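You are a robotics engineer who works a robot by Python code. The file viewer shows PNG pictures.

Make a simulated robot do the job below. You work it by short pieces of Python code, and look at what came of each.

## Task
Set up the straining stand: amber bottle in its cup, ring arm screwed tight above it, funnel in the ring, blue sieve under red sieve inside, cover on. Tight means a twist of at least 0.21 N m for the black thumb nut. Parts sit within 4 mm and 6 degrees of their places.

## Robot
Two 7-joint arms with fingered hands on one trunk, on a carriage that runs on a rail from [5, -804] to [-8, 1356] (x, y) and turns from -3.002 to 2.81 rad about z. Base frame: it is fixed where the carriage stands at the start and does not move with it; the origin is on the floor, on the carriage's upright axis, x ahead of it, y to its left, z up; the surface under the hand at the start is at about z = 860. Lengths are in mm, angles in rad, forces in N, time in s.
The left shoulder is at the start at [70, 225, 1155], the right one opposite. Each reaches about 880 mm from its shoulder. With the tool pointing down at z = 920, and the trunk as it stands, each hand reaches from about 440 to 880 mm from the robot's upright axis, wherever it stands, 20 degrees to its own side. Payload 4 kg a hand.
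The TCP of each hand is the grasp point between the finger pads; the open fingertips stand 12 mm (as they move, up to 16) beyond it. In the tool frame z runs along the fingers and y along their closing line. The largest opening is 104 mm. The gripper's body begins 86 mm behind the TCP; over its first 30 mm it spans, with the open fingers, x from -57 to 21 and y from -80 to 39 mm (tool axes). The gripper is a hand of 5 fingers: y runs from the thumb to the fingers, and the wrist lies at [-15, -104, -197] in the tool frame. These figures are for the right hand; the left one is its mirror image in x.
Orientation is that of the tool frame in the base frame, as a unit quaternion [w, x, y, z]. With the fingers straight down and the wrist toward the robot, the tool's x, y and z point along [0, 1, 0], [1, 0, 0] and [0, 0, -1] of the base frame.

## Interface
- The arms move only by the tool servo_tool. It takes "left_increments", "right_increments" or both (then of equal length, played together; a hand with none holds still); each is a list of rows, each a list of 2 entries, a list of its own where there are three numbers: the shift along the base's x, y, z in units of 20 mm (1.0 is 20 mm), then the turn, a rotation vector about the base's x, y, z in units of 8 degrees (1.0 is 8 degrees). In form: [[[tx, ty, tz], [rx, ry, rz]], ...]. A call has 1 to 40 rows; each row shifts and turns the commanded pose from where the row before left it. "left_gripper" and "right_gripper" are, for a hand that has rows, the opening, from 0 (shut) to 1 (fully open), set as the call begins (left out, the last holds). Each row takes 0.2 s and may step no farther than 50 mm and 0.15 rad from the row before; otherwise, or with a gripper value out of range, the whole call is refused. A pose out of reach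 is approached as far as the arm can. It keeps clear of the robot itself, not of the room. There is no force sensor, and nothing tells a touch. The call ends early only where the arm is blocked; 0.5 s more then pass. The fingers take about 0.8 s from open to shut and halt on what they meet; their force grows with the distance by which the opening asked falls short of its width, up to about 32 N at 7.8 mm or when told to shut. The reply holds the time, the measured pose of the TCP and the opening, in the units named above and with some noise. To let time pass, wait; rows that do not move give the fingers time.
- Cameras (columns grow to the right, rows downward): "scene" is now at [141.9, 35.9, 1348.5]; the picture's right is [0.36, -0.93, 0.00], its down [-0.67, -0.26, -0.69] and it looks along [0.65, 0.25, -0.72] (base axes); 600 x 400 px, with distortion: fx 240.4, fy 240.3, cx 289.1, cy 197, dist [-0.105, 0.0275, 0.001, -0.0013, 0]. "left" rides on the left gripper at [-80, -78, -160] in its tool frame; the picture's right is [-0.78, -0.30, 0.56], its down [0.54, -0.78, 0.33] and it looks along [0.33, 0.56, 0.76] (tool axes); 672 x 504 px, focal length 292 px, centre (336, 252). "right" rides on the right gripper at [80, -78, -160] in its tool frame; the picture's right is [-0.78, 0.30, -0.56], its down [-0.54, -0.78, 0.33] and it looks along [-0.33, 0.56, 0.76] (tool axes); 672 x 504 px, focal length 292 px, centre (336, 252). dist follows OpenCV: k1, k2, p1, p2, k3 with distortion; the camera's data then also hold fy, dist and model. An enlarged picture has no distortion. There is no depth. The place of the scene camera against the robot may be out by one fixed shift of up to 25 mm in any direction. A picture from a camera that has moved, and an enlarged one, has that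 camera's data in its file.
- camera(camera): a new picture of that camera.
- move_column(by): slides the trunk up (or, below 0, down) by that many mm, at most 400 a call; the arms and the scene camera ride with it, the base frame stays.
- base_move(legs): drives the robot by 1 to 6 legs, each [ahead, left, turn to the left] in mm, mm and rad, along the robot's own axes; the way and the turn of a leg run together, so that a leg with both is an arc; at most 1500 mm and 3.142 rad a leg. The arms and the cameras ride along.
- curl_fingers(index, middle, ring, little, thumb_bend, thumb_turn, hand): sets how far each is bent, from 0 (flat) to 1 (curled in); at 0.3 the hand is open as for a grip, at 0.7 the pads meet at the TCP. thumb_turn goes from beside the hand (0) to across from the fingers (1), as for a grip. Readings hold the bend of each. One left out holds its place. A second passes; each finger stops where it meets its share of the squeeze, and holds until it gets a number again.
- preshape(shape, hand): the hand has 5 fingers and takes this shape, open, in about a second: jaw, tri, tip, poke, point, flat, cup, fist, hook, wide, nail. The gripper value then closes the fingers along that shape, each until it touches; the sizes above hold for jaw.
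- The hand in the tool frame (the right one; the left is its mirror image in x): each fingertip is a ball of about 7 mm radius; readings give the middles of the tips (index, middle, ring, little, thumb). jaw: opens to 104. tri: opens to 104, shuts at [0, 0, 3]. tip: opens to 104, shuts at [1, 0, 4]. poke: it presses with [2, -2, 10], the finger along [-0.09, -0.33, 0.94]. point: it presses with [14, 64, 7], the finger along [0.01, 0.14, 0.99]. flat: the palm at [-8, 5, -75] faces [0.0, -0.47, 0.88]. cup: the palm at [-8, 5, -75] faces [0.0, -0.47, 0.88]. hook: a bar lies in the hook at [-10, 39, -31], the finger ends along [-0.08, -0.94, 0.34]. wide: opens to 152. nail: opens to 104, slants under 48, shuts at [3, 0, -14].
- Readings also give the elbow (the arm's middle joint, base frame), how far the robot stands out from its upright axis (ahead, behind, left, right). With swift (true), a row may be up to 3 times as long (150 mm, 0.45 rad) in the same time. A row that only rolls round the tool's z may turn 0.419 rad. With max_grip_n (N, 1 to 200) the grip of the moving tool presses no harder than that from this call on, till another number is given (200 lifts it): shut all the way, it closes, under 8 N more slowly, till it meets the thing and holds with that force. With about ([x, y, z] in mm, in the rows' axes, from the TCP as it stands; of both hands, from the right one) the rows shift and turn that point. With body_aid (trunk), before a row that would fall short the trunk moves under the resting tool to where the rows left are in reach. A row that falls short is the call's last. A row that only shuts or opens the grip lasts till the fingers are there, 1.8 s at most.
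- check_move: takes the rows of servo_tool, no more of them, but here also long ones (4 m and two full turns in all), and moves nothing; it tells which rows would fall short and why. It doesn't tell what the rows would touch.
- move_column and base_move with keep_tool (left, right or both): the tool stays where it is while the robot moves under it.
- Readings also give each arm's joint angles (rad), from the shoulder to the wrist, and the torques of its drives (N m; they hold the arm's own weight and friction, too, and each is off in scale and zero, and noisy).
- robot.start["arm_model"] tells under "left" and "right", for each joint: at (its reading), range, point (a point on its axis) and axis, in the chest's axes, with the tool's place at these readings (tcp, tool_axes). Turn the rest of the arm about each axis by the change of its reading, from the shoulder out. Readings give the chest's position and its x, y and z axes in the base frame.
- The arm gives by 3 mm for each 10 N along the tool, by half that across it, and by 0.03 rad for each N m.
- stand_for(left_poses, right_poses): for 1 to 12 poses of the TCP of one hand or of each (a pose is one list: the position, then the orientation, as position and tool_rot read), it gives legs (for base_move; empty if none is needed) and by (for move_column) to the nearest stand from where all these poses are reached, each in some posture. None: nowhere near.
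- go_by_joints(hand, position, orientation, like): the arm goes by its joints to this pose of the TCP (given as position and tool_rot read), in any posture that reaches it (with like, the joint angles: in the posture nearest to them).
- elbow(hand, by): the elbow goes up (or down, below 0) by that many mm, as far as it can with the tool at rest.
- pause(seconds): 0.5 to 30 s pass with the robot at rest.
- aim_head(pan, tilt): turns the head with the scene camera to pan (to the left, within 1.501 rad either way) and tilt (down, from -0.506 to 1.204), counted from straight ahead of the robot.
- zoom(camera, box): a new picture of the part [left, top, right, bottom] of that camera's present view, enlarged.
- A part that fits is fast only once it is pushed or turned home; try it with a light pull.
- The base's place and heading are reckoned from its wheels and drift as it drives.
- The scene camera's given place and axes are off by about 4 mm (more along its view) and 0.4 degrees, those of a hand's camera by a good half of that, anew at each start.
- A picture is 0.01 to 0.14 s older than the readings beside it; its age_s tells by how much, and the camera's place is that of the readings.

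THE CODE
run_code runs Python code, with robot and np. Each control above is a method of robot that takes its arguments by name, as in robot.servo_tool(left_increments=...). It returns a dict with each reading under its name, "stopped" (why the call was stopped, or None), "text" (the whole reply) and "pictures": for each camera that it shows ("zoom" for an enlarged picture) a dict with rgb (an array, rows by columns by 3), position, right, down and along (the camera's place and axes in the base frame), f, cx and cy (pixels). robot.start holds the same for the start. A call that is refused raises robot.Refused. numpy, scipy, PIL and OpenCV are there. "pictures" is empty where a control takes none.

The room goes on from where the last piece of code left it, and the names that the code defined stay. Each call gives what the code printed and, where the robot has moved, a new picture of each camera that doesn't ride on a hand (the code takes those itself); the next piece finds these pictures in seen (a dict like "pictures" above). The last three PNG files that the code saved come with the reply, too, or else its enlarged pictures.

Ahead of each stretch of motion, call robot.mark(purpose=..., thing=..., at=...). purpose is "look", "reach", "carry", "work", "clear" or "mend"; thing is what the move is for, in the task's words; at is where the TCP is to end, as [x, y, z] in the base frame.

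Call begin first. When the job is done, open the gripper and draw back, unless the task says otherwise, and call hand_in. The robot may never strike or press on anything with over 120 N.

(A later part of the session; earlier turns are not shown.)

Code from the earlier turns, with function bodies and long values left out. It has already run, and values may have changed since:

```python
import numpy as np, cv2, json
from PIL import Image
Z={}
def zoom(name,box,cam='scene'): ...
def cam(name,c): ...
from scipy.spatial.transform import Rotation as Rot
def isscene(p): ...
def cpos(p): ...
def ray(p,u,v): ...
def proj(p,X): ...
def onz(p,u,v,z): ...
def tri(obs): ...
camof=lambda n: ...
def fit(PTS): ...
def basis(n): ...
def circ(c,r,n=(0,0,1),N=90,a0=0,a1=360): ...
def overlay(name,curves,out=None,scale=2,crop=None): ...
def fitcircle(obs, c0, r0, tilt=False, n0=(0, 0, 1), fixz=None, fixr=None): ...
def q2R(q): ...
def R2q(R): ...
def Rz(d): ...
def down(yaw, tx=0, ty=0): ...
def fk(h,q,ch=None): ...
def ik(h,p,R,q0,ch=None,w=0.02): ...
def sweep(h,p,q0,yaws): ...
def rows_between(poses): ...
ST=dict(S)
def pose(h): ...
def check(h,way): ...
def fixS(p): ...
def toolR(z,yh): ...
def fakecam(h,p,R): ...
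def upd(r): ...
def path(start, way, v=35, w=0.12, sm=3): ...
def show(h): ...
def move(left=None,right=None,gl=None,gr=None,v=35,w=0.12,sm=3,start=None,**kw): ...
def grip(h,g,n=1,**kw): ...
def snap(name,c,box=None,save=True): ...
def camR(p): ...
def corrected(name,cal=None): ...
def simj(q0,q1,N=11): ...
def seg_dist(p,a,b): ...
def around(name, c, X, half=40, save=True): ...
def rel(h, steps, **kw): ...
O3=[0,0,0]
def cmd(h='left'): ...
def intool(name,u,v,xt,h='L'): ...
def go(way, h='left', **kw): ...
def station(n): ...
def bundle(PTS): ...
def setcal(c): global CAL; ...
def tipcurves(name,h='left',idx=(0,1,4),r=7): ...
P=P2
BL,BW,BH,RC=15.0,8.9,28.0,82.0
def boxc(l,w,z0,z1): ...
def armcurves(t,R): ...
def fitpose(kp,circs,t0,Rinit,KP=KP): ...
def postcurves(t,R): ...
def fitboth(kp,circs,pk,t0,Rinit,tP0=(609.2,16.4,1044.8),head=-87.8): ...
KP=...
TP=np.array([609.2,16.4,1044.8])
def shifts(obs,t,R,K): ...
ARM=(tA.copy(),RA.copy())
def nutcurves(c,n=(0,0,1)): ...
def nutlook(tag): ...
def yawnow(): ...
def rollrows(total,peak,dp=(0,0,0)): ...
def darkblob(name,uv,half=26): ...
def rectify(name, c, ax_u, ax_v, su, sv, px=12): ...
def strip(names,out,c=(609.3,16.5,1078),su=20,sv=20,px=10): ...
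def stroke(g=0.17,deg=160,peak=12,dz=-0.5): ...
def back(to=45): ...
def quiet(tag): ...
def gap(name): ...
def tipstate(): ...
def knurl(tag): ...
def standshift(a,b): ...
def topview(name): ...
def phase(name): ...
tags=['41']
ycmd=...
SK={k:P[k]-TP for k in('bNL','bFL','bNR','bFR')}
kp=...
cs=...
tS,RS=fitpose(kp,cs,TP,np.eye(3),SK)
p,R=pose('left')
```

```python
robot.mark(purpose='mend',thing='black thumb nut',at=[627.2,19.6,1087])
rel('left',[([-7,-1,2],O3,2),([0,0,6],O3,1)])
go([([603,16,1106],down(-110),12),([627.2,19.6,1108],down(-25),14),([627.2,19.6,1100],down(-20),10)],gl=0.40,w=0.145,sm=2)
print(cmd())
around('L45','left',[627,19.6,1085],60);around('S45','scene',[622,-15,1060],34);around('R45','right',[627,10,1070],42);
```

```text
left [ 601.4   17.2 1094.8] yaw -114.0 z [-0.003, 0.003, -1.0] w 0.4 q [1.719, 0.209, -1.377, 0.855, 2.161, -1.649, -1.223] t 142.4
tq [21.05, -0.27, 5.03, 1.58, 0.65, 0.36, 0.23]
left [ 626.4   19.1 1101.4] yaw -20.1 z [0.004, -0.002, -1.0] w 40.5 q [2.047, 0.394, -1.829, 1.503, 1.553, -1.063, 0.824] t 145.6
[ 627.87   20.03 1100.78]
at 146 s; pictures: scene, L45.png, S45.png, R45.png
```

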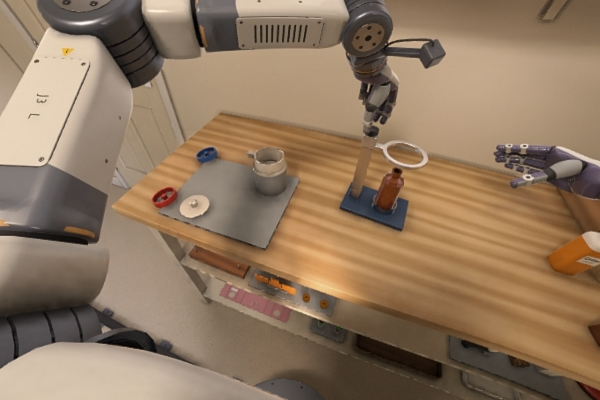

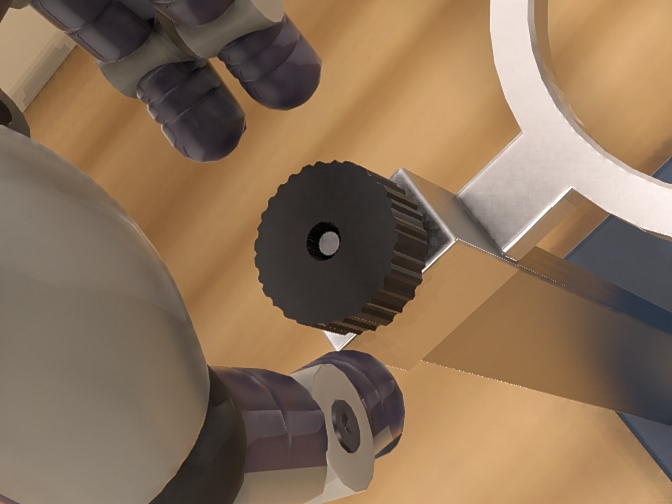

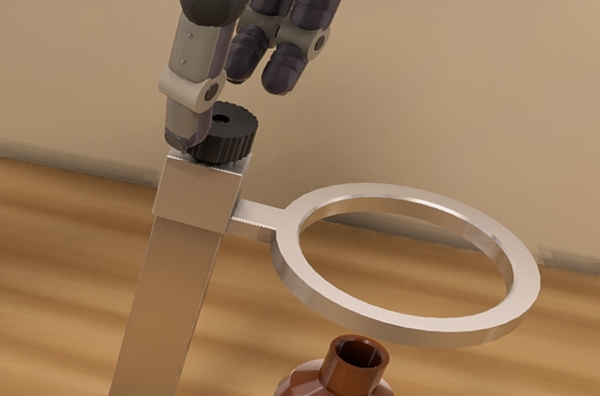

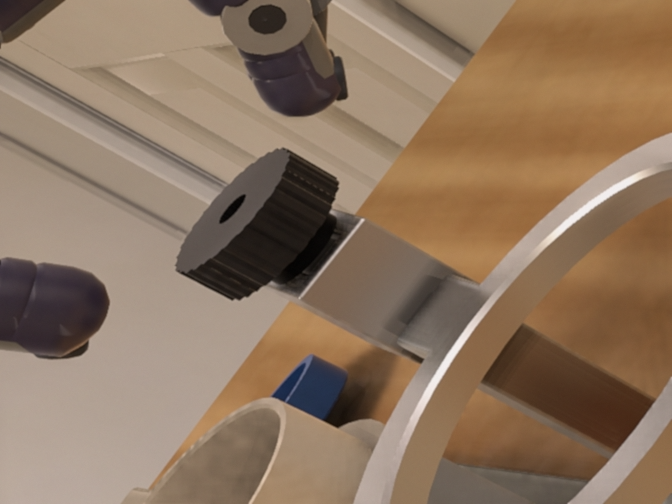

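```python
nc,e=tri([('L45',323.5,241),('S45',221,119),('R45',232,207)]);print(nc,e)
c=cmd()
rel('left',[(np.r_[nc[:2]-c[:2],-6],O3,1),([0,0,-8],O3,2)])
grip('left',0.15)
y0=yawnow();print('tq',ST['left_joint torques'],tipstate())
def lookn(t): around('L'+t,'left',[627,19.6,1085],50,save=False);around('S'+t,'scene',[619,-20,960],100,save=False)
lookn('46');tags=['46'];ycmd=y0
for t in('47','48','49'):
    rel('left',[(O3,[0,0,-7],2)]);ycmd-=7
    lag=yawnow()-ycmd;ts=tipstate();print('lag %.2f'%lag,ts,ST['left_fingertips']);lookn(t);tags.append(t)
    if lag>0.75 or abs(ts[0]-ts[1])>6: break
def topview(name):
    im=rectify(name,nc,[0,-1,0],[-1,0,0],20,20,9);return (255*(im/255.)**0.6).astype(np.uint8)
Image.fromarray(np.hstack([topview('L'+t) for t in tags])).save('top.png')
```

```text
[ 627.04   18.41 1089.11] [0.58 0.13 0.69]
left [ 626.    18.  1086.9] yaw -20.1 z [0.003, -0.0, -1.0] w 40.5 q [2.028, 0.394, -1.84, 1.522, 1.524, -1.045, 0.848] t 146.4
tq [17.99, -0.49, 6.56, -1.0, -0.67, 0.63, 0.21]
left [ 626.1   18.2 1086.9] yaw -20.1 z [0.003, -0.0, -1.0] w 22.2 q [2.028, 0.396, -1.84, 1.524, 1.524, -1.045, 0.85] t 147.6
[[-9.6, 17.2, 3.2], [7.8, 18.3, 3.0], [25.3, -7.1, -59.9], [35.8, -6.9, -66.8], [-1.4, -17.2, 2.0]] [0.63, 0.62, 0.98, 1.0, 0.62, 1.0]
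tq [19.58, -0.82, 7.65, -1.77, -0.9, 1.2, 0.31] (np.float64(-1.4), np.float64(-0.9), np.float64(-1.1))
left [ 626.4   18.6 1087.3] yaw -26.8 z [0.001, 0.003, -1.0] w 20.3 q [2.018, 0.414, -1.829, 1.506, 1.587, -1.004, 0.686] t 148.5
tq [20.4, -2.51, 7.88, -1.41, -0.74, 1.45, 0.27]
lag 0.29 (np.float64(-2.0), np.float64(0.2), np.float64(0.0)) [[-9.6, 17.2, 3.2], [10.1, 17.2, 3.7], [25.2, -5.4, -65.4], [37.3, -6.6, -69.5], [-2.0, -17.5, 2.3]]
left [ 625.8   17.7 1087.3] yaw -33.8 z [0.002, 0.005, -1.0] w 21.7 q [1.983, 0.433, -1.787, 1.487, 1.641, -0.99, 0.511] t 149.4
tq [20.27, -0.11, 8.12, -2.11, -0.79, 1.28, 0.17]
lag 0.32 (np.float64(-3.3), np.float64(1.2), np.float64(-0.3)) [[-7.8, 16.9, 2.6], [10.1, 17.2, 3.7], [25.4, -4.4, -65.3], [37.3, -6.6, -69.5], [-3.3, -16.7, 2.6]]
left [ 625.7   17.8 1087.1] yaw -40.5 z [0.004, 0.002, -1.0] w 21.3 q [1.944, 0.445, -1.744, 1.459, 1.698, -0.986, 0.339] t 150.3
tq [19.69, 0.48, 7.2, -1.56, -0.97, 1.18, 0.07]
lag 0.65 (np.float64(-3.2), np.float64(0.6), np.float64(0.2)) [[-7.8, 16.9, 2.6], [9.1, 16.7, 2.5], [25.4, -4.4, -65.3], [37.3, -6.6, -69.5], [-3.2, -15.8, 2.2]]
at 150 s; pictures: scene, top.png
```

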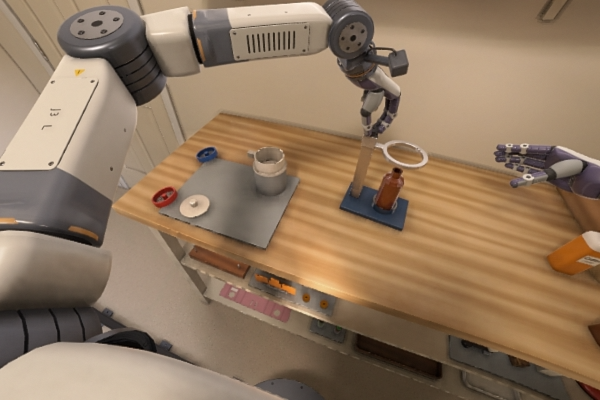

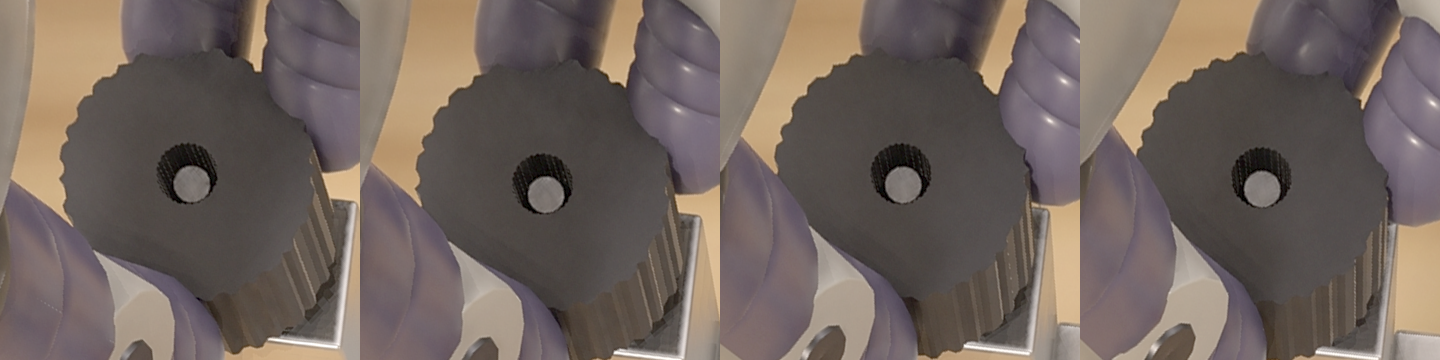

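```python
tags=['49']
for t in('50','51'):
    tx=pose('left')[1][:,0]
    rel('left',[(tx*0.5,[0,0,-7],2)]);ycmd-=7
    lag=yawnow()-ycmd;ts=tipstate();print('lag %.2f'%lag,ts,ST['left_fingertips']);lookn(t);tags.append(t)
    if lag>0.95 or abs(ts[0]-ts[1])>6.5: break
Image.fromarray(np.hstack([topview('L'+t) for t in tags])).save('top.png')
def blockview(name): return rectify(name,[624,-10,1053],[0,-1,0],[-1,0,0],45,20,5)
Image.fromarray(np.hstack([Z['S46']['rgb'][60:330,200:420],Z['S'+tags[-1]]['rgb'][60:330,200:420]])).resize((1320,810),Image.BICUBIC).save('Spair.png')
```

```text
left [ 625.6   18.1 1086.9] yaw -47.4 z [0.004, 0.001, -1.0] w 21.3 q [1.906, 0.452, -1.693, 1.424, 1.763, -1.0, 0.159] t 151.3
tq [20.56, 0.32, 7.85, -1.75, -0.94, 1.54, -0.21]
lag 0.67 (np.float64(-3.3), np.float64(0.3), np.float64(-1.6)) [[-8.7, 16.4, 3.5], [9.3, 18.0, 2.6], [25.4, -4.4, -65.3], [37.3, -6.6, -69.5], [-3.3, -16.7, 2.7]]
left [ 629.8   20.4 1086.8] yaw -54.7 z [0.005, -0.003, -1.0] w 18.1 q [1.873, 0.449, -1.656, 1.367, 1.848, -1.019, -0.044] t 152.2
tq [19.25, -2.46, 7.7, 1.06, 0.78, 0.41, 0.21]
lag 0.38 (np.float64(15.3), np.float64(-0.5), np.float64(2.9)) [[-10.1, 16.6, 2.7], [9.0, 13.7, 3.0], [25.4, -4.4, -65.3], [37.3, -6.6, -69.5], [15.3, -9.0, -0.3]]
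at 152 s; pictures: scene, top.png, Spair.png
```

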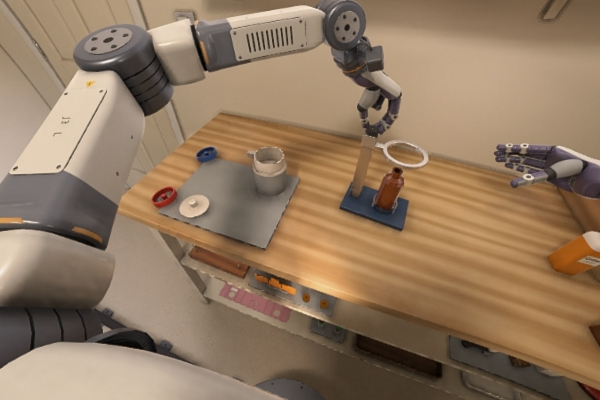

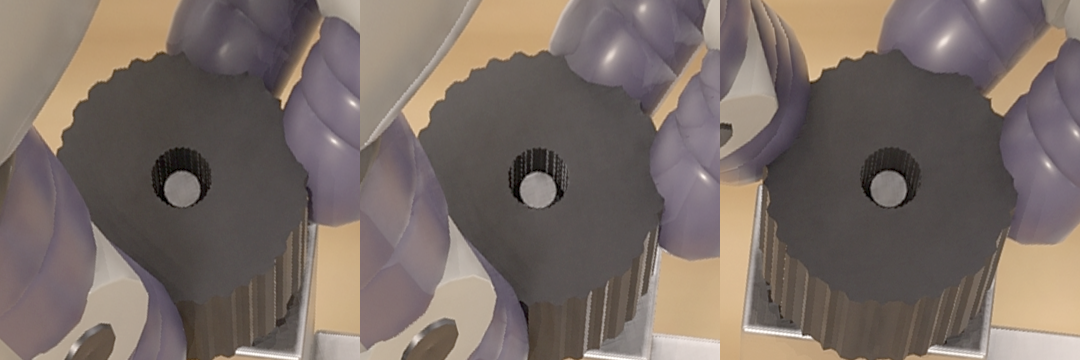

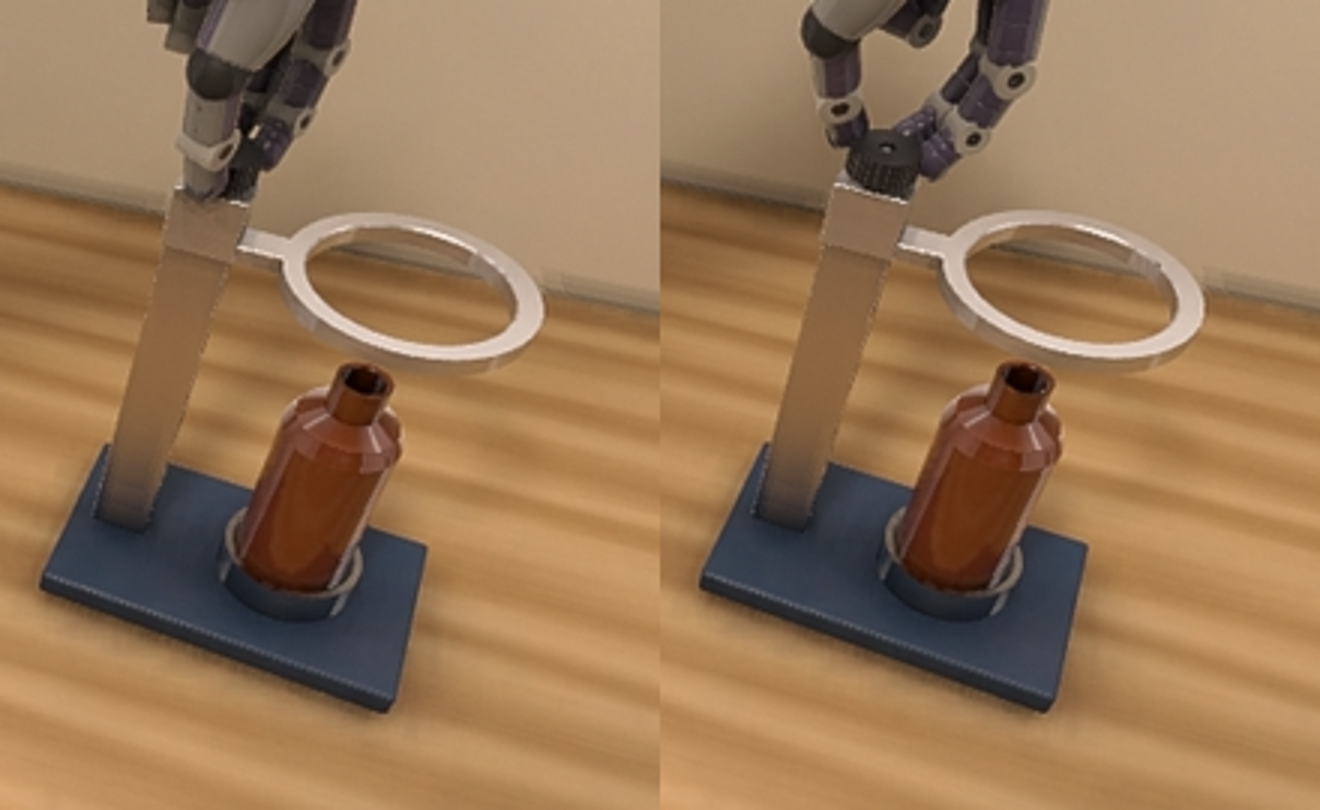

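```python
print('rim');fo=fitcircle({'La':[(146,213),(345,51),(459,137),(258,305),(400,248),(230,89)],'c':[(238,127),(327,73),(413,125),(325,179)],'L3a':[(144,207),(355,46),(492,160),(280,323),(430,272),(230,85)],'R1b':[(165,272),(183,285),(140,390),(80,325)]},[589,254,978],39)
print('flange');fl=fitcircle({'La':[(505,205),(480,270),(400,345),(290,382),(200,362),(485,148)],'c':[(231,185),(260,223),(331,243),(400,222),(429,180)],'L3a':[(530,225),(500,300),(410,368),(300,390),(200,362),(505,145)]},[589,254,946],46)
print('ledge');le=fitcircle({'La':[(200,275),(250,196),(350,152),(420,165)],'c':[(285,163),(331,150),(370,158)],'L3a':[(191,255),(250,178),(345,140),(440,160)]},[589,254,936],36,fixr=36)
print('handle',tri([('La',107,335),('c',197,106),('L3a',103,338)]),tri([('La',88,312),('c',211,93),('L3a',83,312)]))
o,d=ray('L3a',343,305);print('throat',o+d*(fo[0][0]-o[0])/d[0])
print('ring');rg=fitcircle({'S45':[(365,182),(450,203),(515,240),(541,282),(275,232),(310,194),(450,328),(360,312)],'L45':[(490,20),(500,90),(620,213)],'R45':[(360,490),(420,365),(520,250),(640,158)]},[618,-62,1053],49.3)
print('bottle');bt=fitcircle({'S45':[(330,346),(355,334),(389,357),(362,370)],'R44':[(533,331),(580,276),(590,287),(545,342)]},[619,-61,1001],12)
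```

```text
rim
c [586.58 253.27 980.37] r 38.88 n [0. 0. 1.] tilt 0.0 rms 0.80
flange
c [587.49 253.01 949.77] r 45.49 n [0. 0. 1.] tilt 0.0 rms 0.89
ledge
c [587.82 252.6  936.9 ] r 36.00 n [0. 0. 1.] tilt 0.0 rms 1.01
handle (array([580.35, 314.15, 978.44]), array([0.73, 0.79, 0.98])) (array([592.15, 314.29, 976.94]), array([0.96, 0.21, 0.89]))
throat [586.58 252.76 905.79]
ring
c [ 619.17  -61.69 1052.53] r 47.76 n [0. 0. 1.] tilt 0.0 rms 2.10
bottle
c [ 619.05  -61.83 1001.64] r 11.88 n [0. 0. 1.] tilt 0.0 rms 0.36
at 152 s; pictures: none, as the robot has not moved
```

```python
robot.mark(purpose='clear',thing='black thumb nut',at=[627,22,1115])
rel('left',[(O3,O3,1)],left_gripper=1.0)
robot.mark(purpose='reach',thing='funnel',at=[587.3,253.1,972])
go([([627,22,1118],down(-54),18),([600,170,1090],down(-45)),([587.3,253.1,1040],down(-40)),([587.3,253.1,1003],down(-40),22)])
print(cmd())
around('L52','left',[587,253,975],90);around('S52','scene',[622,-25,1050],34);around('R52','right',[622,-30,1050],52);
```

```text
left [ 626.9   19.2 1086.9] yaw -54.8 z [0.006, -0.0, -1.0] w 98.1 q [1.874, 0.449, -1.656, 1.368, 1.85, -1.023, -0.044] t 153.8
tq [19.05, -1.17, 6.82, -0.11, -0.08, 0.8, 0.2]
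left [ 586.4  253.  1001.6] yaw -40.1 z [-0.002, 0.004, -1.0] w 97.2 q [1.803, 1.052, -1.744, 1.717, 1.721, -0.939, -0.056] t 157.1
[ 587.62  253.07 1002.51]
at 158 s; pictures: scene, L52.png, S52.png, R52.png
```

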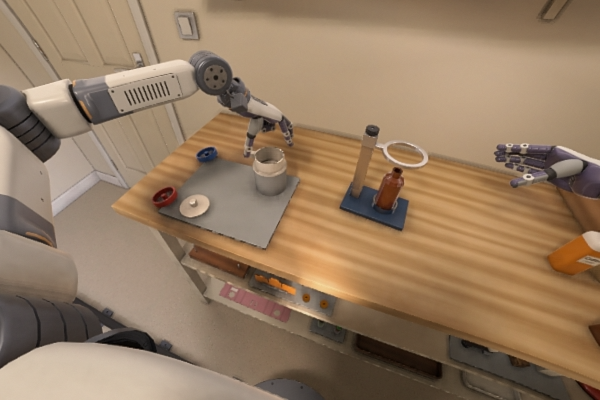

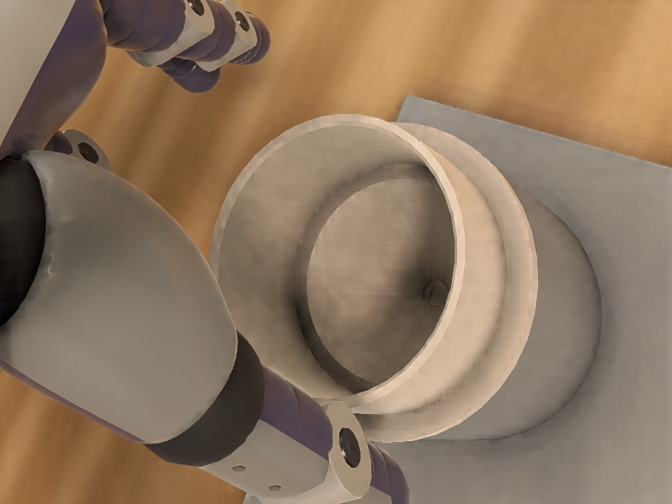

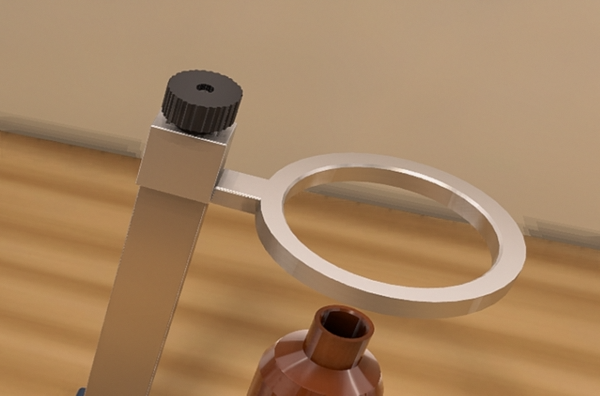

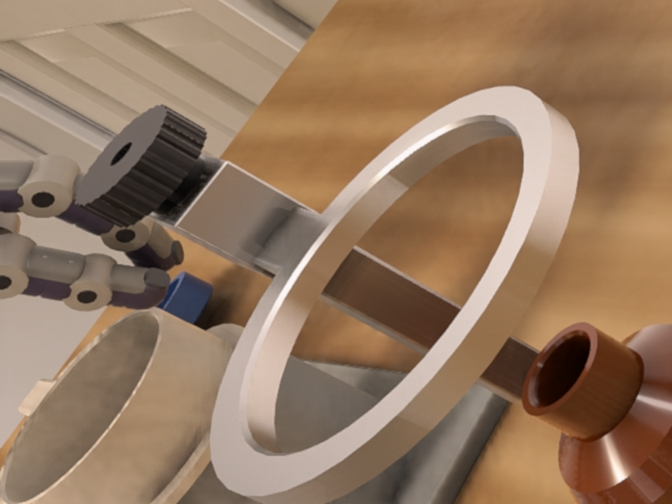

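```python
f1=fitcircle({'L52':[(213,235),(250,160),(350,114),(420,140),(464,250),(440,335),(380,398)]},[587,253,980],39,fixr=39)
f2=fitcircle({'L52':[(213,235),(250,160),(350,114),(420,140),(464,250),(440,335),(380,398)],'c':[(238,127),(327,73),(413,125),(325,179)],'R52':[(140,310),(160,322),(115,420),(55,365)]},[587,253,980],39)
le=fitcircle({'L52':[(294,290),(320,205),(400,163),(320,362)]},[587,253,937],36,fixr=36)
print('ring');rg=fitcircle({'S52':[(350,153),(435,173),(500,210),(526,252),(260,203),(295,165),(435,302),(345,285)],'R52':[(211,440),(250,335),(400,150),(515,86),(555,150),(480,315),(360,440)]},[618,-62,1053],49.3,True)
print('bottle');bt=fitcircle({'S52':[(314,316),(340,305),(374,327),(347,341)],'R52':[(523,398),(582,323),(597,340),(538,416)]},[619,-61,1001],12)
robot.mark(purpose='reach',thing='funnel',at=[587.3,253.1,972])
c=cmd()
rel('left',[(np.r_[f2[0][:2]-c[:2],-8],O3,1),([0,0,-18],O3,2),([0,0,-4],O3,1)])
grip('left',0.675)
around('L53','left',[587,253,965],90);
```

```text
c [587.72 254.57 978.88] r 39.00 n [0. 0. 1.] tilt 0.0 rms 0.27
c [586.62 254.02 980.04] r 38.73 n [0. 0. 1.] tilt 0.0 rms 2.22
c [590.63 254.51 933.3 ] r 36.00 n [0. 0. 1.] tilt 0.0 rms 0.13
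ring
c [ 618.72  -63.08 1051.29] r 48.78 n [0.02 0.01 1.  ] tilt 1.4 rms 1.40
bottle
c [ 619.23  -62.31 1000.88] r 12.03 n [0. 0. 1.] tilt 0.0 rms 0.94
left [587.4 253.7 972.4] yaw -40.1 z [-0.001, 0.002, -1.0] w 97.2 q [1.77, 1.058, -1.789, 1.726, 1.695, -0.867, -0.058] t 159.2
tq [14.3, -2.49, 7.22, 1.02, -0.1, 0.87, 0.23]
left [587.  253.7 972.2] yaw -40.0 z [0.0, 0.0, -1.0] w 70.8 q [1.77, 1.058, -1.789, 1.726, 1.695, -0.867, -0.058] t 160.4
[[-8.5, 42.9, 3.8], [8.9, 42.9, 4.0], [25.5, -8.4, -55.5], [36.3, -7.5, -62.4], [-0.4, -44.7, 2.8]] [0.43, 0.42, 0.95, 0.96, 0.43, 0.99]
at 160 s; pictures: scene, L53.png
```

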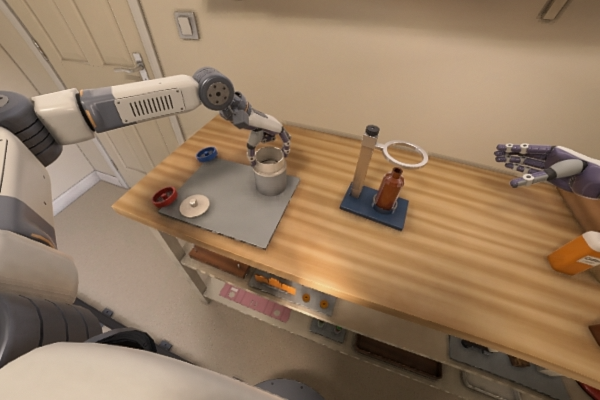

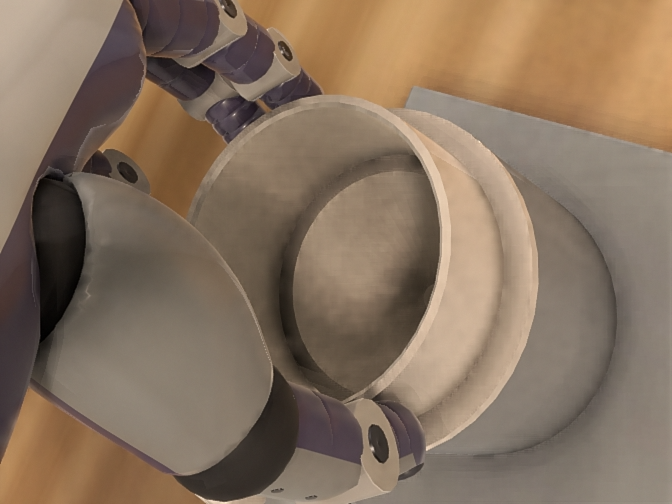

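```python
grip('left',0.62)
robot.mark(purpose='carry',thing='funnel',at=[619,-62,1079])
c=cmd()
go([([c[0],c[1],1000],down(-40),14),([c[0],c[1],1075],down(-40),28)],sm=2)
print(ST['left_fingertips'])
around('L54','left',[587,253,1055],90);around('S54','scene',[587,253,1030],45);around('R54','right',[587,253,1030],42);
```

```text
left [587.  253.6 972.6] yaw -40.0 z [-0.003, 0.001, -1.0] w 67.6 q [1.77, 1.058, -1.789, 1.726, 1.695, -0.871, -0.058] t 161.3
[[-8.6, 40.7, 3.5], [9.3, 42.9, 3.8], [25.1, -6.7, -61.7], [36.2, -7.9, -66.9], [0.4, -42.7, 3.4]] [0.44, 0.43, 0.99, 1.0, 0.46, 0.99]
left [ 584.8  253.7 1075.4] yaw -40.1 z [0.0, 0.0, -1.0] w 67.9 q [1.929, 1.03, -1.702, 1.67, 1.808, -1.084, -0.061] t 163.3
[[-8.6, 40.7, 3.5], [9.3, 42.9, 3.8], [25.4, -4.0, -65.5], [36.4, -6.3, -70.5], [0.4, -42.7, 3.4]]
at 163 s; pictures: scene, L54.png, S54.png, R54.png
```

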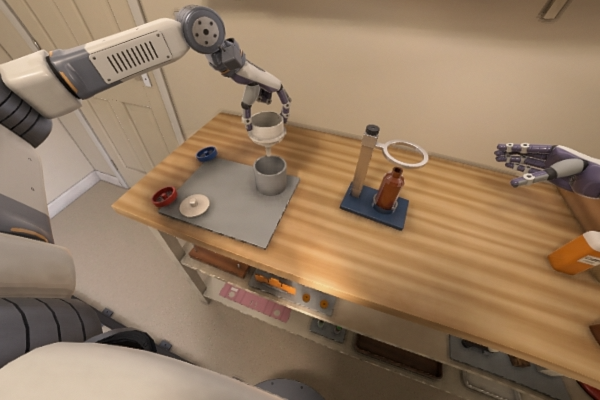

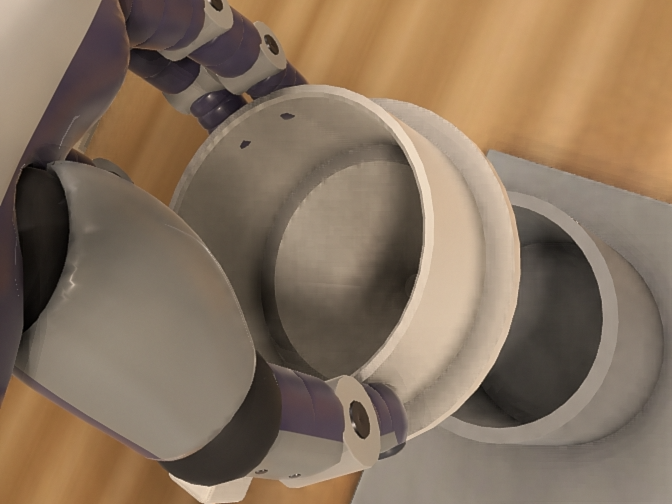

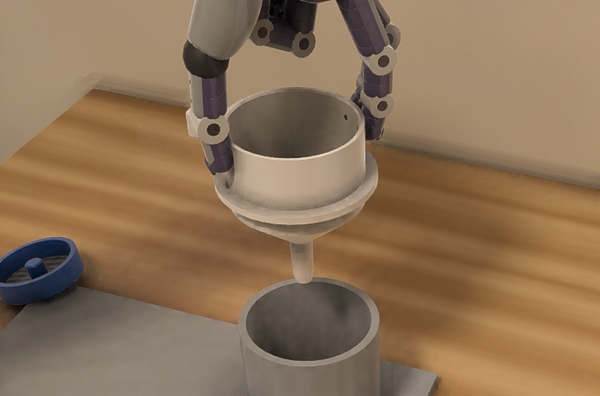

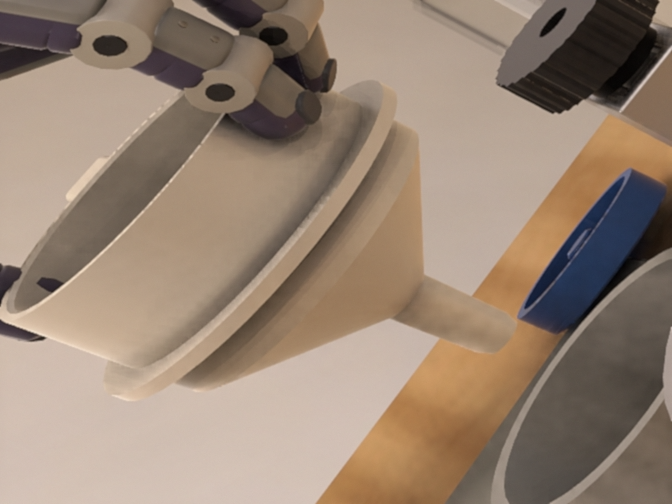

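```python
tip,e=tri([('S54',304,278),('R54',505,337)]);p,R=pose('left');print(tip,e,'in hand',R.T@(tip-p))
fr=fitcircle({'L54':[(170,205),(215,125),(315,85),(385,112),(433,225),(415,300),(375,365)],'S54':[(297,87),(350,101),(364,122),(297,160),(245,148),(245,99)]},[585,253,1083],39,True,fixr=39)
print('rim in hand',R.T@(fr[0]-p))
RING=np.array([619.0,-62.3,1052.5])
go([([580,200,1130],down(-32)),([565,40,1178],down(-8)),([600,-45,1178],down(5),28),([619,-62,1168],down(5),20),([619,-62,1108],down(5),20)])
print(ST['left_fingertips'],cmd())
around('L55','left',[619,-62,1080],100);around('S55','scene',[619,-55,1050],40);around('R55','right',[619,-62,1050],70);
```

```text
[585.13 253.7  978.11] [1.02 1.02] in hand [ 0.22  0.26 97.29]
c [ 586.02  253.84 1081.61] r 39.00 n [ 0.01 -0.01  1.  ] tilt 1.0 rms 1.05
rim in hand [ 0.89  0.85 -6.21]
left [ 619.1  -61.3 1109.1] yaw 5.1 z [0.001, 0.001, -1.0] w 68.7 q [2.08, 0.072, -1.834, 1.316, 1.489, -1.325, 1.349] t 167.4
[[-8.6, 40.7, 3.5], [9.3, 42.9, 3.8], [25.4, -4.0, -65.5], [36.4, -6.3, -70.5], [0.7, -44.0, 2.6]] [ 618.92  -62.07 1107.75]
at 167 s; pictures: scene, L55.png, S55.png, R55.png
```

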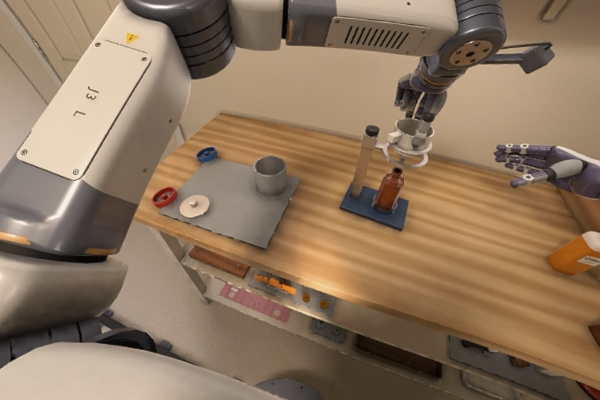

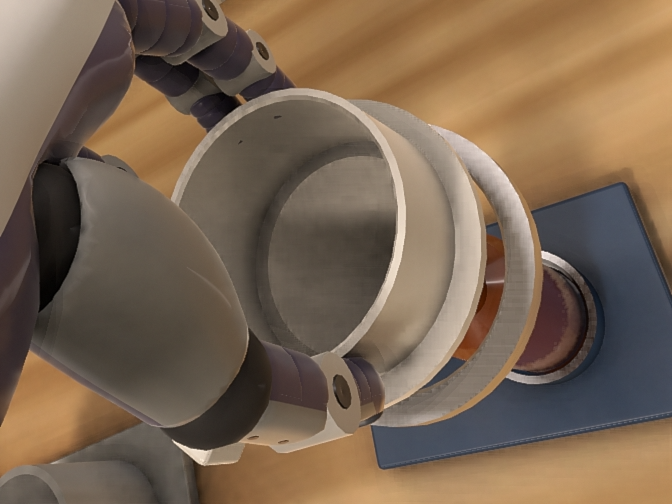

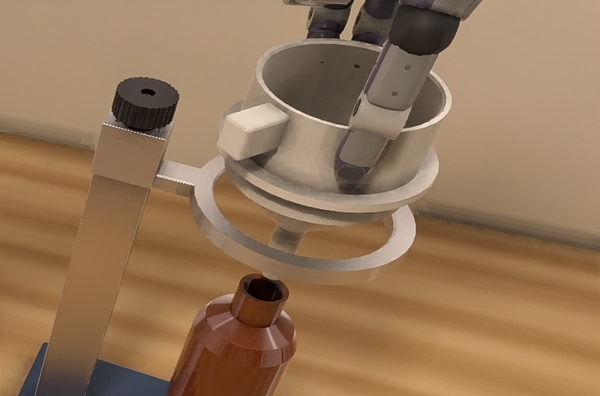

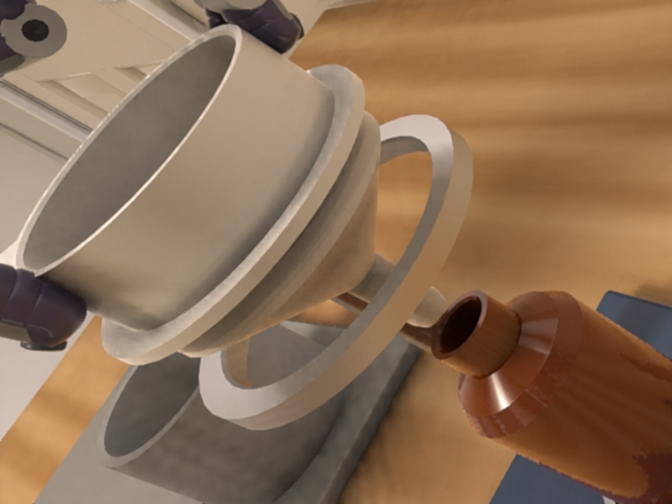

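```python
ringo={'S55':[(192,192),(205,165),(416,222),(385,260),(330,269),(250,250)],'R55':[(199,385),(215,415),(260,398),(420,114),(452,150),(430,240),(350,345)],'L55':[(450,130),(510,185),(535,260),(515,335),(460,400),(400,421)]}
rimo={'S55':[(256,68),(280,45),(330,38),(400,53),(452,103),(420,129),(300,116)],'R55':[(17,255),(70,160),(170,58),(228,25),(242,42),(170,168),(70,258)],'L55':[(173,197),(215,125),(295,88),(365,115),(406,220),(388,295),(350,350)]}
for k in ringo:
    print(k);a=fitcircle({k:ringo[k]},RING,49.3,fixz=1052.5,fixr=49.3);b=fitcircle({k:rimo[k]},[619,-62,1115],39,fixz=1115.5,fixr=39)
a=fitcircle(ringo,RING,49.3,True);b=fitcircle(rimo,[619,-62,1115],39,True)
print('tip',tri([('S55',273,274),('R55',432,316)]),'neck',tri([('S55',264,290),('R55',460,325)]))
for n in('S55','R55'): overlay(n,[circ(*a),circ(*b),circ([a[0][0],a[0][1],1001],12),circ([a[0][0],a[0][1],1012],5),circ([a[0][0],a[0][1],1085],45.7)],scale=1.5)
```

```text
S55
c [ 619.95  -62.3  1052.5 ] r 49.30 n [0. 0. 1.] tilt 0.0 rms 0.86
c [ 617.74  -61.36 1115.5 ] r 39.00 n [0. 0. 1.] tilt 0.0 rms 0.84
R55
c [ 617.44  -63.11 1052.5 ] r 49.30 n [0. 0. 1.] tilt 0.0 rms 1.90
c [ 616.5   -66.88 1115.5 ] r 39.00 n [0. 0. 1.] tilt 0.0 rms 1.45
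L55
c [ 620.44  -63.44 1052.5 ] r 49.30 n [0. 0. 1.] tilt 0.0 rms 0.53
c [ 618.87  -62.71 1115.5 ] r 39.00 n [0. 0. 1.] tilt 0.0 rms 0.40
c [ 619.33  -62.86 1051.41] r 49.60 n [0.04 0.01 1.  ] tilt 2.4 rms 1.39
c [ 619.05  -61.88 1114.31] r 39.14 n [-0.01  0.01  1.  ] tilt 0.7 rms 0.95
tip (array([ 616.49,  -63.26, 1011.54]), array([0.9, 0.9])) neck (array([ 618.22,  -62.58, 1000.11]), array([0.61, 0.61]))
at 167 s; pictures: ov_S55.png, ov_R55.png
```

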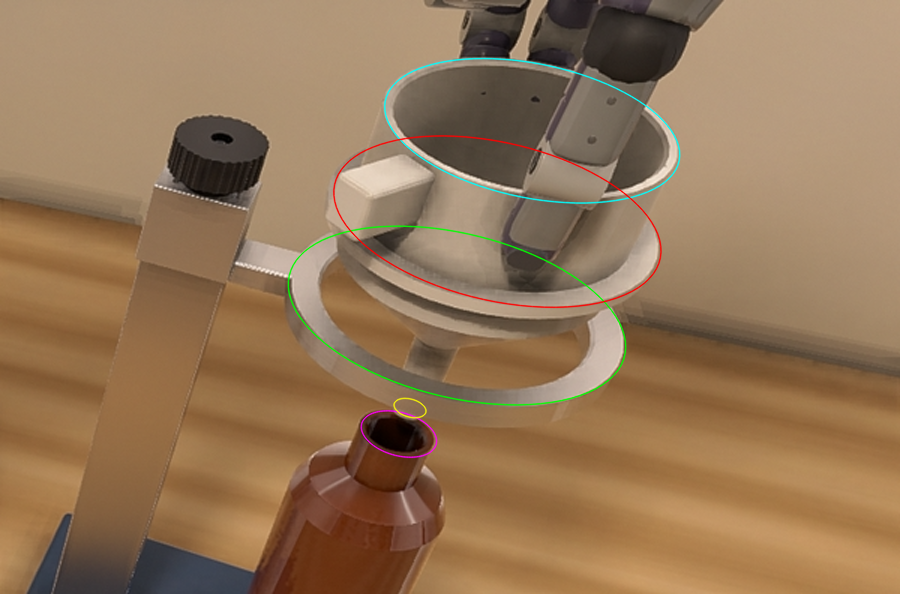

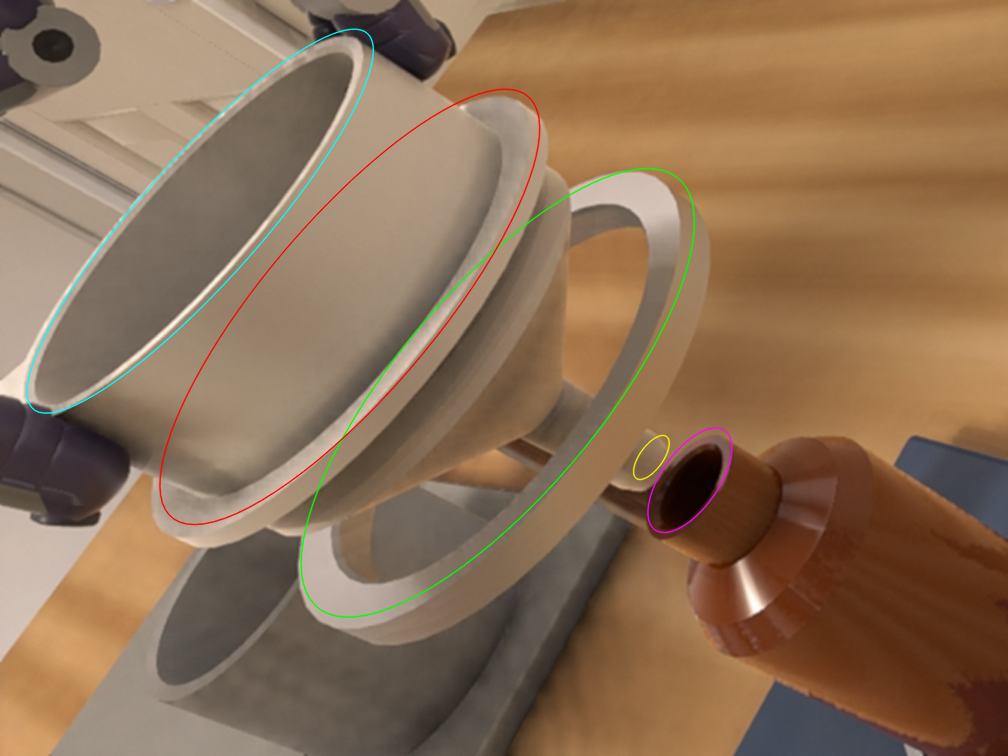

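```python
rel('left',[([1.0,-0.5,-6],O3,1),([0,0,-17],O3,3),([0,0,-6],O3,2)])
print(ST['left_fingertips'],cmd())
around('L56','left',[619,-62,1070],100);around('S56','scene',[619,-55,1050],40);around('R56','right',[619,-62,1050],70);
```

```text
left [ 619.4  -61.8 1081.2] yaw 4.9 z [0.001, 0.001, -1.0] w 68.1 q [2.051, 0.073, -1.873, 1.354, 1.457, -1.283, 1.398] t 169.2
tq [15.77, 2.0, 4.36, -1.45, -0.57, -0.41, 0.1]
[[-8.7, 41.6, 4.5], [9.3, 42.9, 3.8], [25.4, -4.0, -65.5], [36.4, -6.3, -70.5], [-0.8, -42.6, 3.6]] [ 619.8   -62.58 1079.15]
at 169 s; pictures: scene, L56.png, S56.png, R56.png
```

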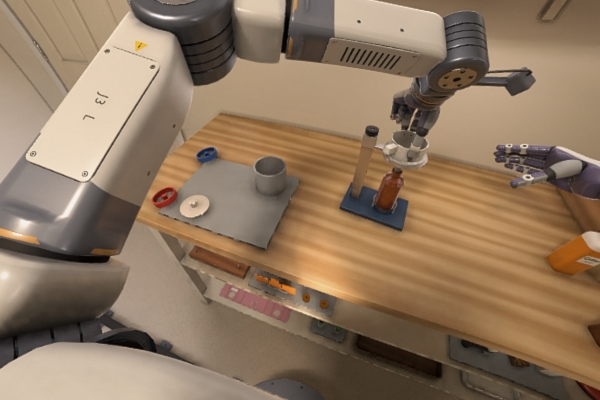

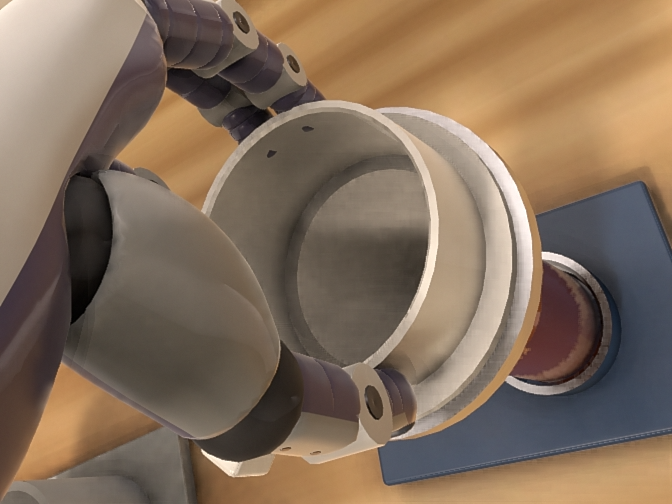

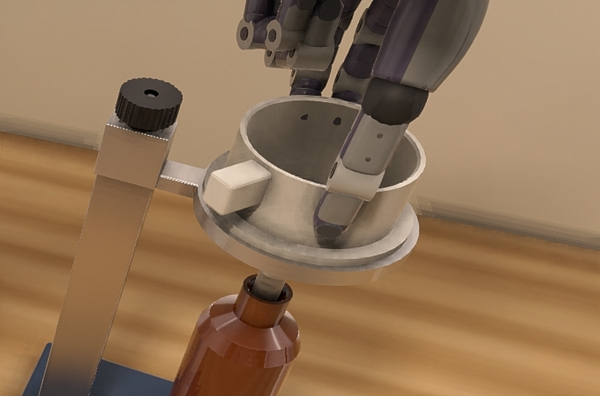

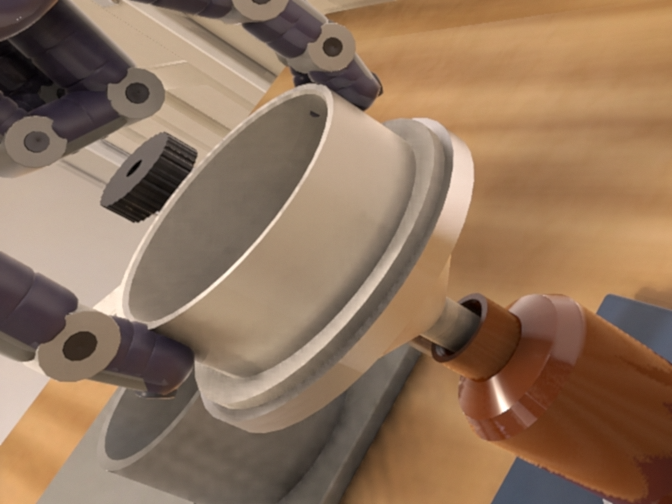

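```python
print('pinch 10.5:')
for lab,n,u,v,x in [('idx dip','R13',259,58,-16),('idx dip back','R13',290,25,-9),('idx nail','R13',333,130,-9),('thumb ip','R13',48,269,-9),('thumb ip back','R13',35,316,0),('thumb nail','R13',195,316,0),('ring pip','R13',44,36,17),('idx dip','R14',293,88,-16),('idx pip','R14',200,-8,-16),('ring pip','R14',83,65,17),('ring pip low','R14',125,75,25),('thumb ip','R14',96,295,-9)]:
    print(lab,intool(n,u,v,x))
print('pinch 21 (nut):')
for lab,n,u,v,x in [('idx dip','R21',356,181,-16),('idx pip','R21',258,79,-16),('mid dip','R21',422,107,1),('thumb ip','R21',91,351,-9),('ring pip','R21',42,90,17)]:
    print(lab,intool(n,u,v,x))
print('blue');bl=fitcircle({'Ld':[(162,415),(236,313),(283,380),(212,485),(262,452)],'f':[(108,243),(196,191),(225,209),(140,260),(190,243),(150,204)],'L2b':[(160,200),(175,90),(195,380),(295,459),(375,405),(414,240),(400,125)],'R54':[(519,318),(630,170),(560,240),(590,250)]},P['blue'],35,True)
print('blue inner');bi=fitcircle({'L2b':[(172,200),(187,95),(205,355),(297,428),(365,375),(396,230),(385,135)]},P['blue'],31,n0=bl[2],fixz=bl[0][2])
print('blue bottom');bb=fitcircle({'L2b':[(489,210),(475,115),(475,330),(430,410)],'f':[(233,235),(215,260),(170,279),(135,281)],'R54':[(665,192),(635,255),(580,318)]},bl[0]-18*bl[2],35,n0=bl[2],fixr=bl[1]);print('height',(bl[0]-bb[0])@bl[2])
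print('mesh');bm=fitcircle({'L2b':[(238,200),(247,110),(270,320),(330,395)],'Ld':[(194,420),(205,370),(205,462)]},bl[0]-15*bl[2],31,n0=bl[2],fixr=bi[1]);print('depth',(bl[0]-bm[0])@bl[2])
print('knob over rim',(P['blue']-bl[0])@bl[2],P['blue'],[np.linalg.norm(onz('L2b',288,161,882)-onz('L2b',287,253,882))])
print('red');re=fitcircle({'Lc':[(76,340),(148,242),(250,365),(225,285),(228,445),(95,278)],'e':[(74,181),(185,98),(218,119),(104,199),(170,176),(125,122)],'L3c':[(63,310),(85,240),(140,211),(215,265),(251,370),(230,445),(180,474),(100,420)],'R1d':[(70,245),(187,84),(120,160),(145,170)]},P['red'],35,True)
print('knob over rim',(P['red']-re[0])@re[2],P['red'])
```

```text
pinch 10.5:
idx dip [-16.   22.7 -12.1]
idx dip back [-9.  32.7 -9.5]
idx nail [-9.  18.3  7.7]
thumb ip [ -9.  -22.3 -19.5]
thumb ip back [  0.  -28.6 -15.3]
thumb nail [  0.  -19.6   7.1]
ring pip [ 17.   18.7 -38.9]
idx dip [-16.   23.3 -11.8]
idx pip [-16.   31.9 -35.4]
ring pip [ 17.   19.2 -39.1]
ring pip low [ 25.   22.7 -30.6]
thumb ip [ -9.  -21.9 -19.2]
pinch 21 (nut):
idx dip [-16.   24.3 -11.5]
idx pip [-16.   31.8 -35.4]
mid dip [ 1.  34.  -8.4]
thumb ip [ -9.  -27.5 -18.7]
ring pip [ 17.   -4.  -51.1]
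blue
c [640.82 517.03 884.39] r 33.89 n [0.01 0.15 0.99] tilt 8.9 rms 1.77
blue inner
c [640.64 516.17 884.39] r 29.15 n [0.01 0.15 0.99] tilt 8.9 rms 0.87
blue bottom
c [640.2  513.9  868.88] r 33.89 n [0.01 0.15 0.99] tilt 8.9 rms 1.28
height 15.80430055861479
mesh
c [643.48 516.83 865.62] r 29.15 n [0.01 0.15 0.99] tilt 8.9 rms 1.95
depth 18.559782245807043
knob over rim -1.7158582540994818 [641.88 516.53 882.72] [np.float64(13.747060018811682)]
red
c [430.54 514.09 885.12] r 34.63 n [0.02 0.17 0.98] tilt 9.8 rms 1.39
knob over rim -1.2550402598681416 [430.45 513.72 883.91]
at 169 s; pictures: none, as the robot has not moved
```

```python
def tilted(n,yaw,lean=0):
    # tool along -n, closing line at yaw; lean: degrees by which the hand leans toward the thumb's side
    R=toolR(-np.array(n,float),[np.cos(np.radians(yaw)),np.sin(np.radians(yaw)),0])
    return R@Rot.from_rotvec(np.radians([-lean,0,0])).as_matrix()
print(tilted([0,0,1],0,5)[:,2])
nB=np.array([0,0.17,0.985]);F0=[619,-62,1135]
for yb in (0,-20):
    way=[(F0,down(5)),([630,250,1110],down(yb)),([641,517,930],tilted(nB,yb)),([641,517,884],tilted(nB,yb)),([641,500,980],down(yb)),([620,100,1135],down(0)),(F0,down(0)),([619,-62,1060],down(0)),(F0,down(0)),
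     ([520,250,1080],down(yb)),([430,514,930],tilted(nB,yb)),([430,514,884],tilted(nB,yb)),([440,490,980],down(yb)),([560,100,1135],down(0)),(F0,down(0))]
    check('left',way)
    q=np.array(ST['left_joint angles'])
    for p_,R_ in way[:13]:
        q,e=ik('left',np.array(p_,float),R_,q,w=0.05);print(p_,q,round(e,1))
```

```text
[ 0.09  0.   -1.  ]
every row is in reach
left fingertips at the last pose, as now bent (base frame): [[661.0, -72.0, 1128.0], [661.0, -54.0, 1128.0], [615.0, -37.0, 1198.0], [613.0, -25.0, 1202.0], [576.0, -64.0, 1130.0]]
[619, -62, 1135] [ 2.02  0.08 -1.67  1.27  1.4  -1.45  1.29] 0.0
[630, 250, 1110] [ 1.86  0.87 -1.53  1.63  1.33 -1.36  0.78] 0.0
[641, 517, 930] [ 1.22  1.15 -1.13  1.13  1.6  -0.98 -0.05] 0.0
[641, 517, 884] [ 1.03  1.11 -0.95  1.1   1.53 -0.95 -0.09] 0.0
[641, 500, 980] [ 1.26  1.14 -1.03  1.3   1.31 -1.13  0.11] 0.0
[620, 100, 1135] [ 1.93  0.54 -1.54  1.58  1.32 -1.46  1.06] 0.0
[619, -62, 1135] [ 1.98  0.11 -1.62  1.29  1.36 -1.44  1.2 ] 0.0
[619, -62, 1060] [ 1.85  0.13 -1.65  1.39  1.23 -1.39  1.31] 0.0
[619, -62, 1135] [ 1.98  0.11 -1.62  1.29  1.37 -1.44  1.2 ] 0.0
[520, 250, 1080] [ 1.87  1.1  -1.52  2.08  1.31 -1.42  0.99] 0.0
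[430, 514, 930] [ 1.37  1.81 -1.52  1.87  1.72 -0.77  0.04] 0.0
[430, 514, 884] [ 1.08  1.79 -1.42  1.85  1.76 -0.58  0.  ] 0.0
[440, 490, 980] [ 1.08  1.8  -1.1   2.01  1.49 -0.9   0.3 ] 0.0
every row is in reach
left fingertips at the last pose, as now bent (base frame): [[661.0, -72.0, 1128.0], [661.0, -54.0, 1128.0], [615.0, -37.0, 1198.0], [613.0, -25.0, 1202.0], [576.0, -64.0, 1130.0]]
[619, -62, 1135] [ 2.02  0.08 -1.67  1.27  1.4  -1.45  1.29] 0.0
[630, 250, 1110] [ 1.78  0.9  -1.41  1.56  1.49 -1.28  0.34] 0.0
[641, 517, 930] [ 1.15  1.05 -0.91  0.93  1.75 -1.15 -0.59] 0.0
[641, 517, 884] [ 0.99  0.99 -0.72  0.89  1.66 -1.14 -0.64] 0.0
[641, 500, 980] [ 1.22  1.08 -0.9   1.13  1.51 -1.22 -0.41] 0.0
[620, 100, 1135] [ 1.92  0.54 -1.52  1.58  1.31 -1.47  1.05] 0.0
[619, -62, 1135] [ 1.98  0.11 -1.61  1.29  1.36 -1.44  1.2 ] 0.0
[619, -62, 1060] [ 1.85  0.13 -1.65  1.39  1.23 -1.39  1.31] 0.0
[619, -62, 1135] [ 1.98  0.11 -1.62  1.29  1.37 -1.44  1.2 ] 0.0
[520, 250, 1080] [ 1.76  1.16 -1.4   2.02  1.46 -1.29  0.55] 0.0
[430, 514, 930] [ 1.44  1.77 -1.58  1.73  2.07 -0.86 -0.55] 0.0
[430, 514, 884] [ 1.26  1.74 -1.57  1.7   2.16 -0.72 -0.67] 0.0
[440, 490, 980] [ 1.24  1.76 -1.23  1.89  1.8  -0.94 -0.27] 0.0
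at 169 s; pictures: scene
```

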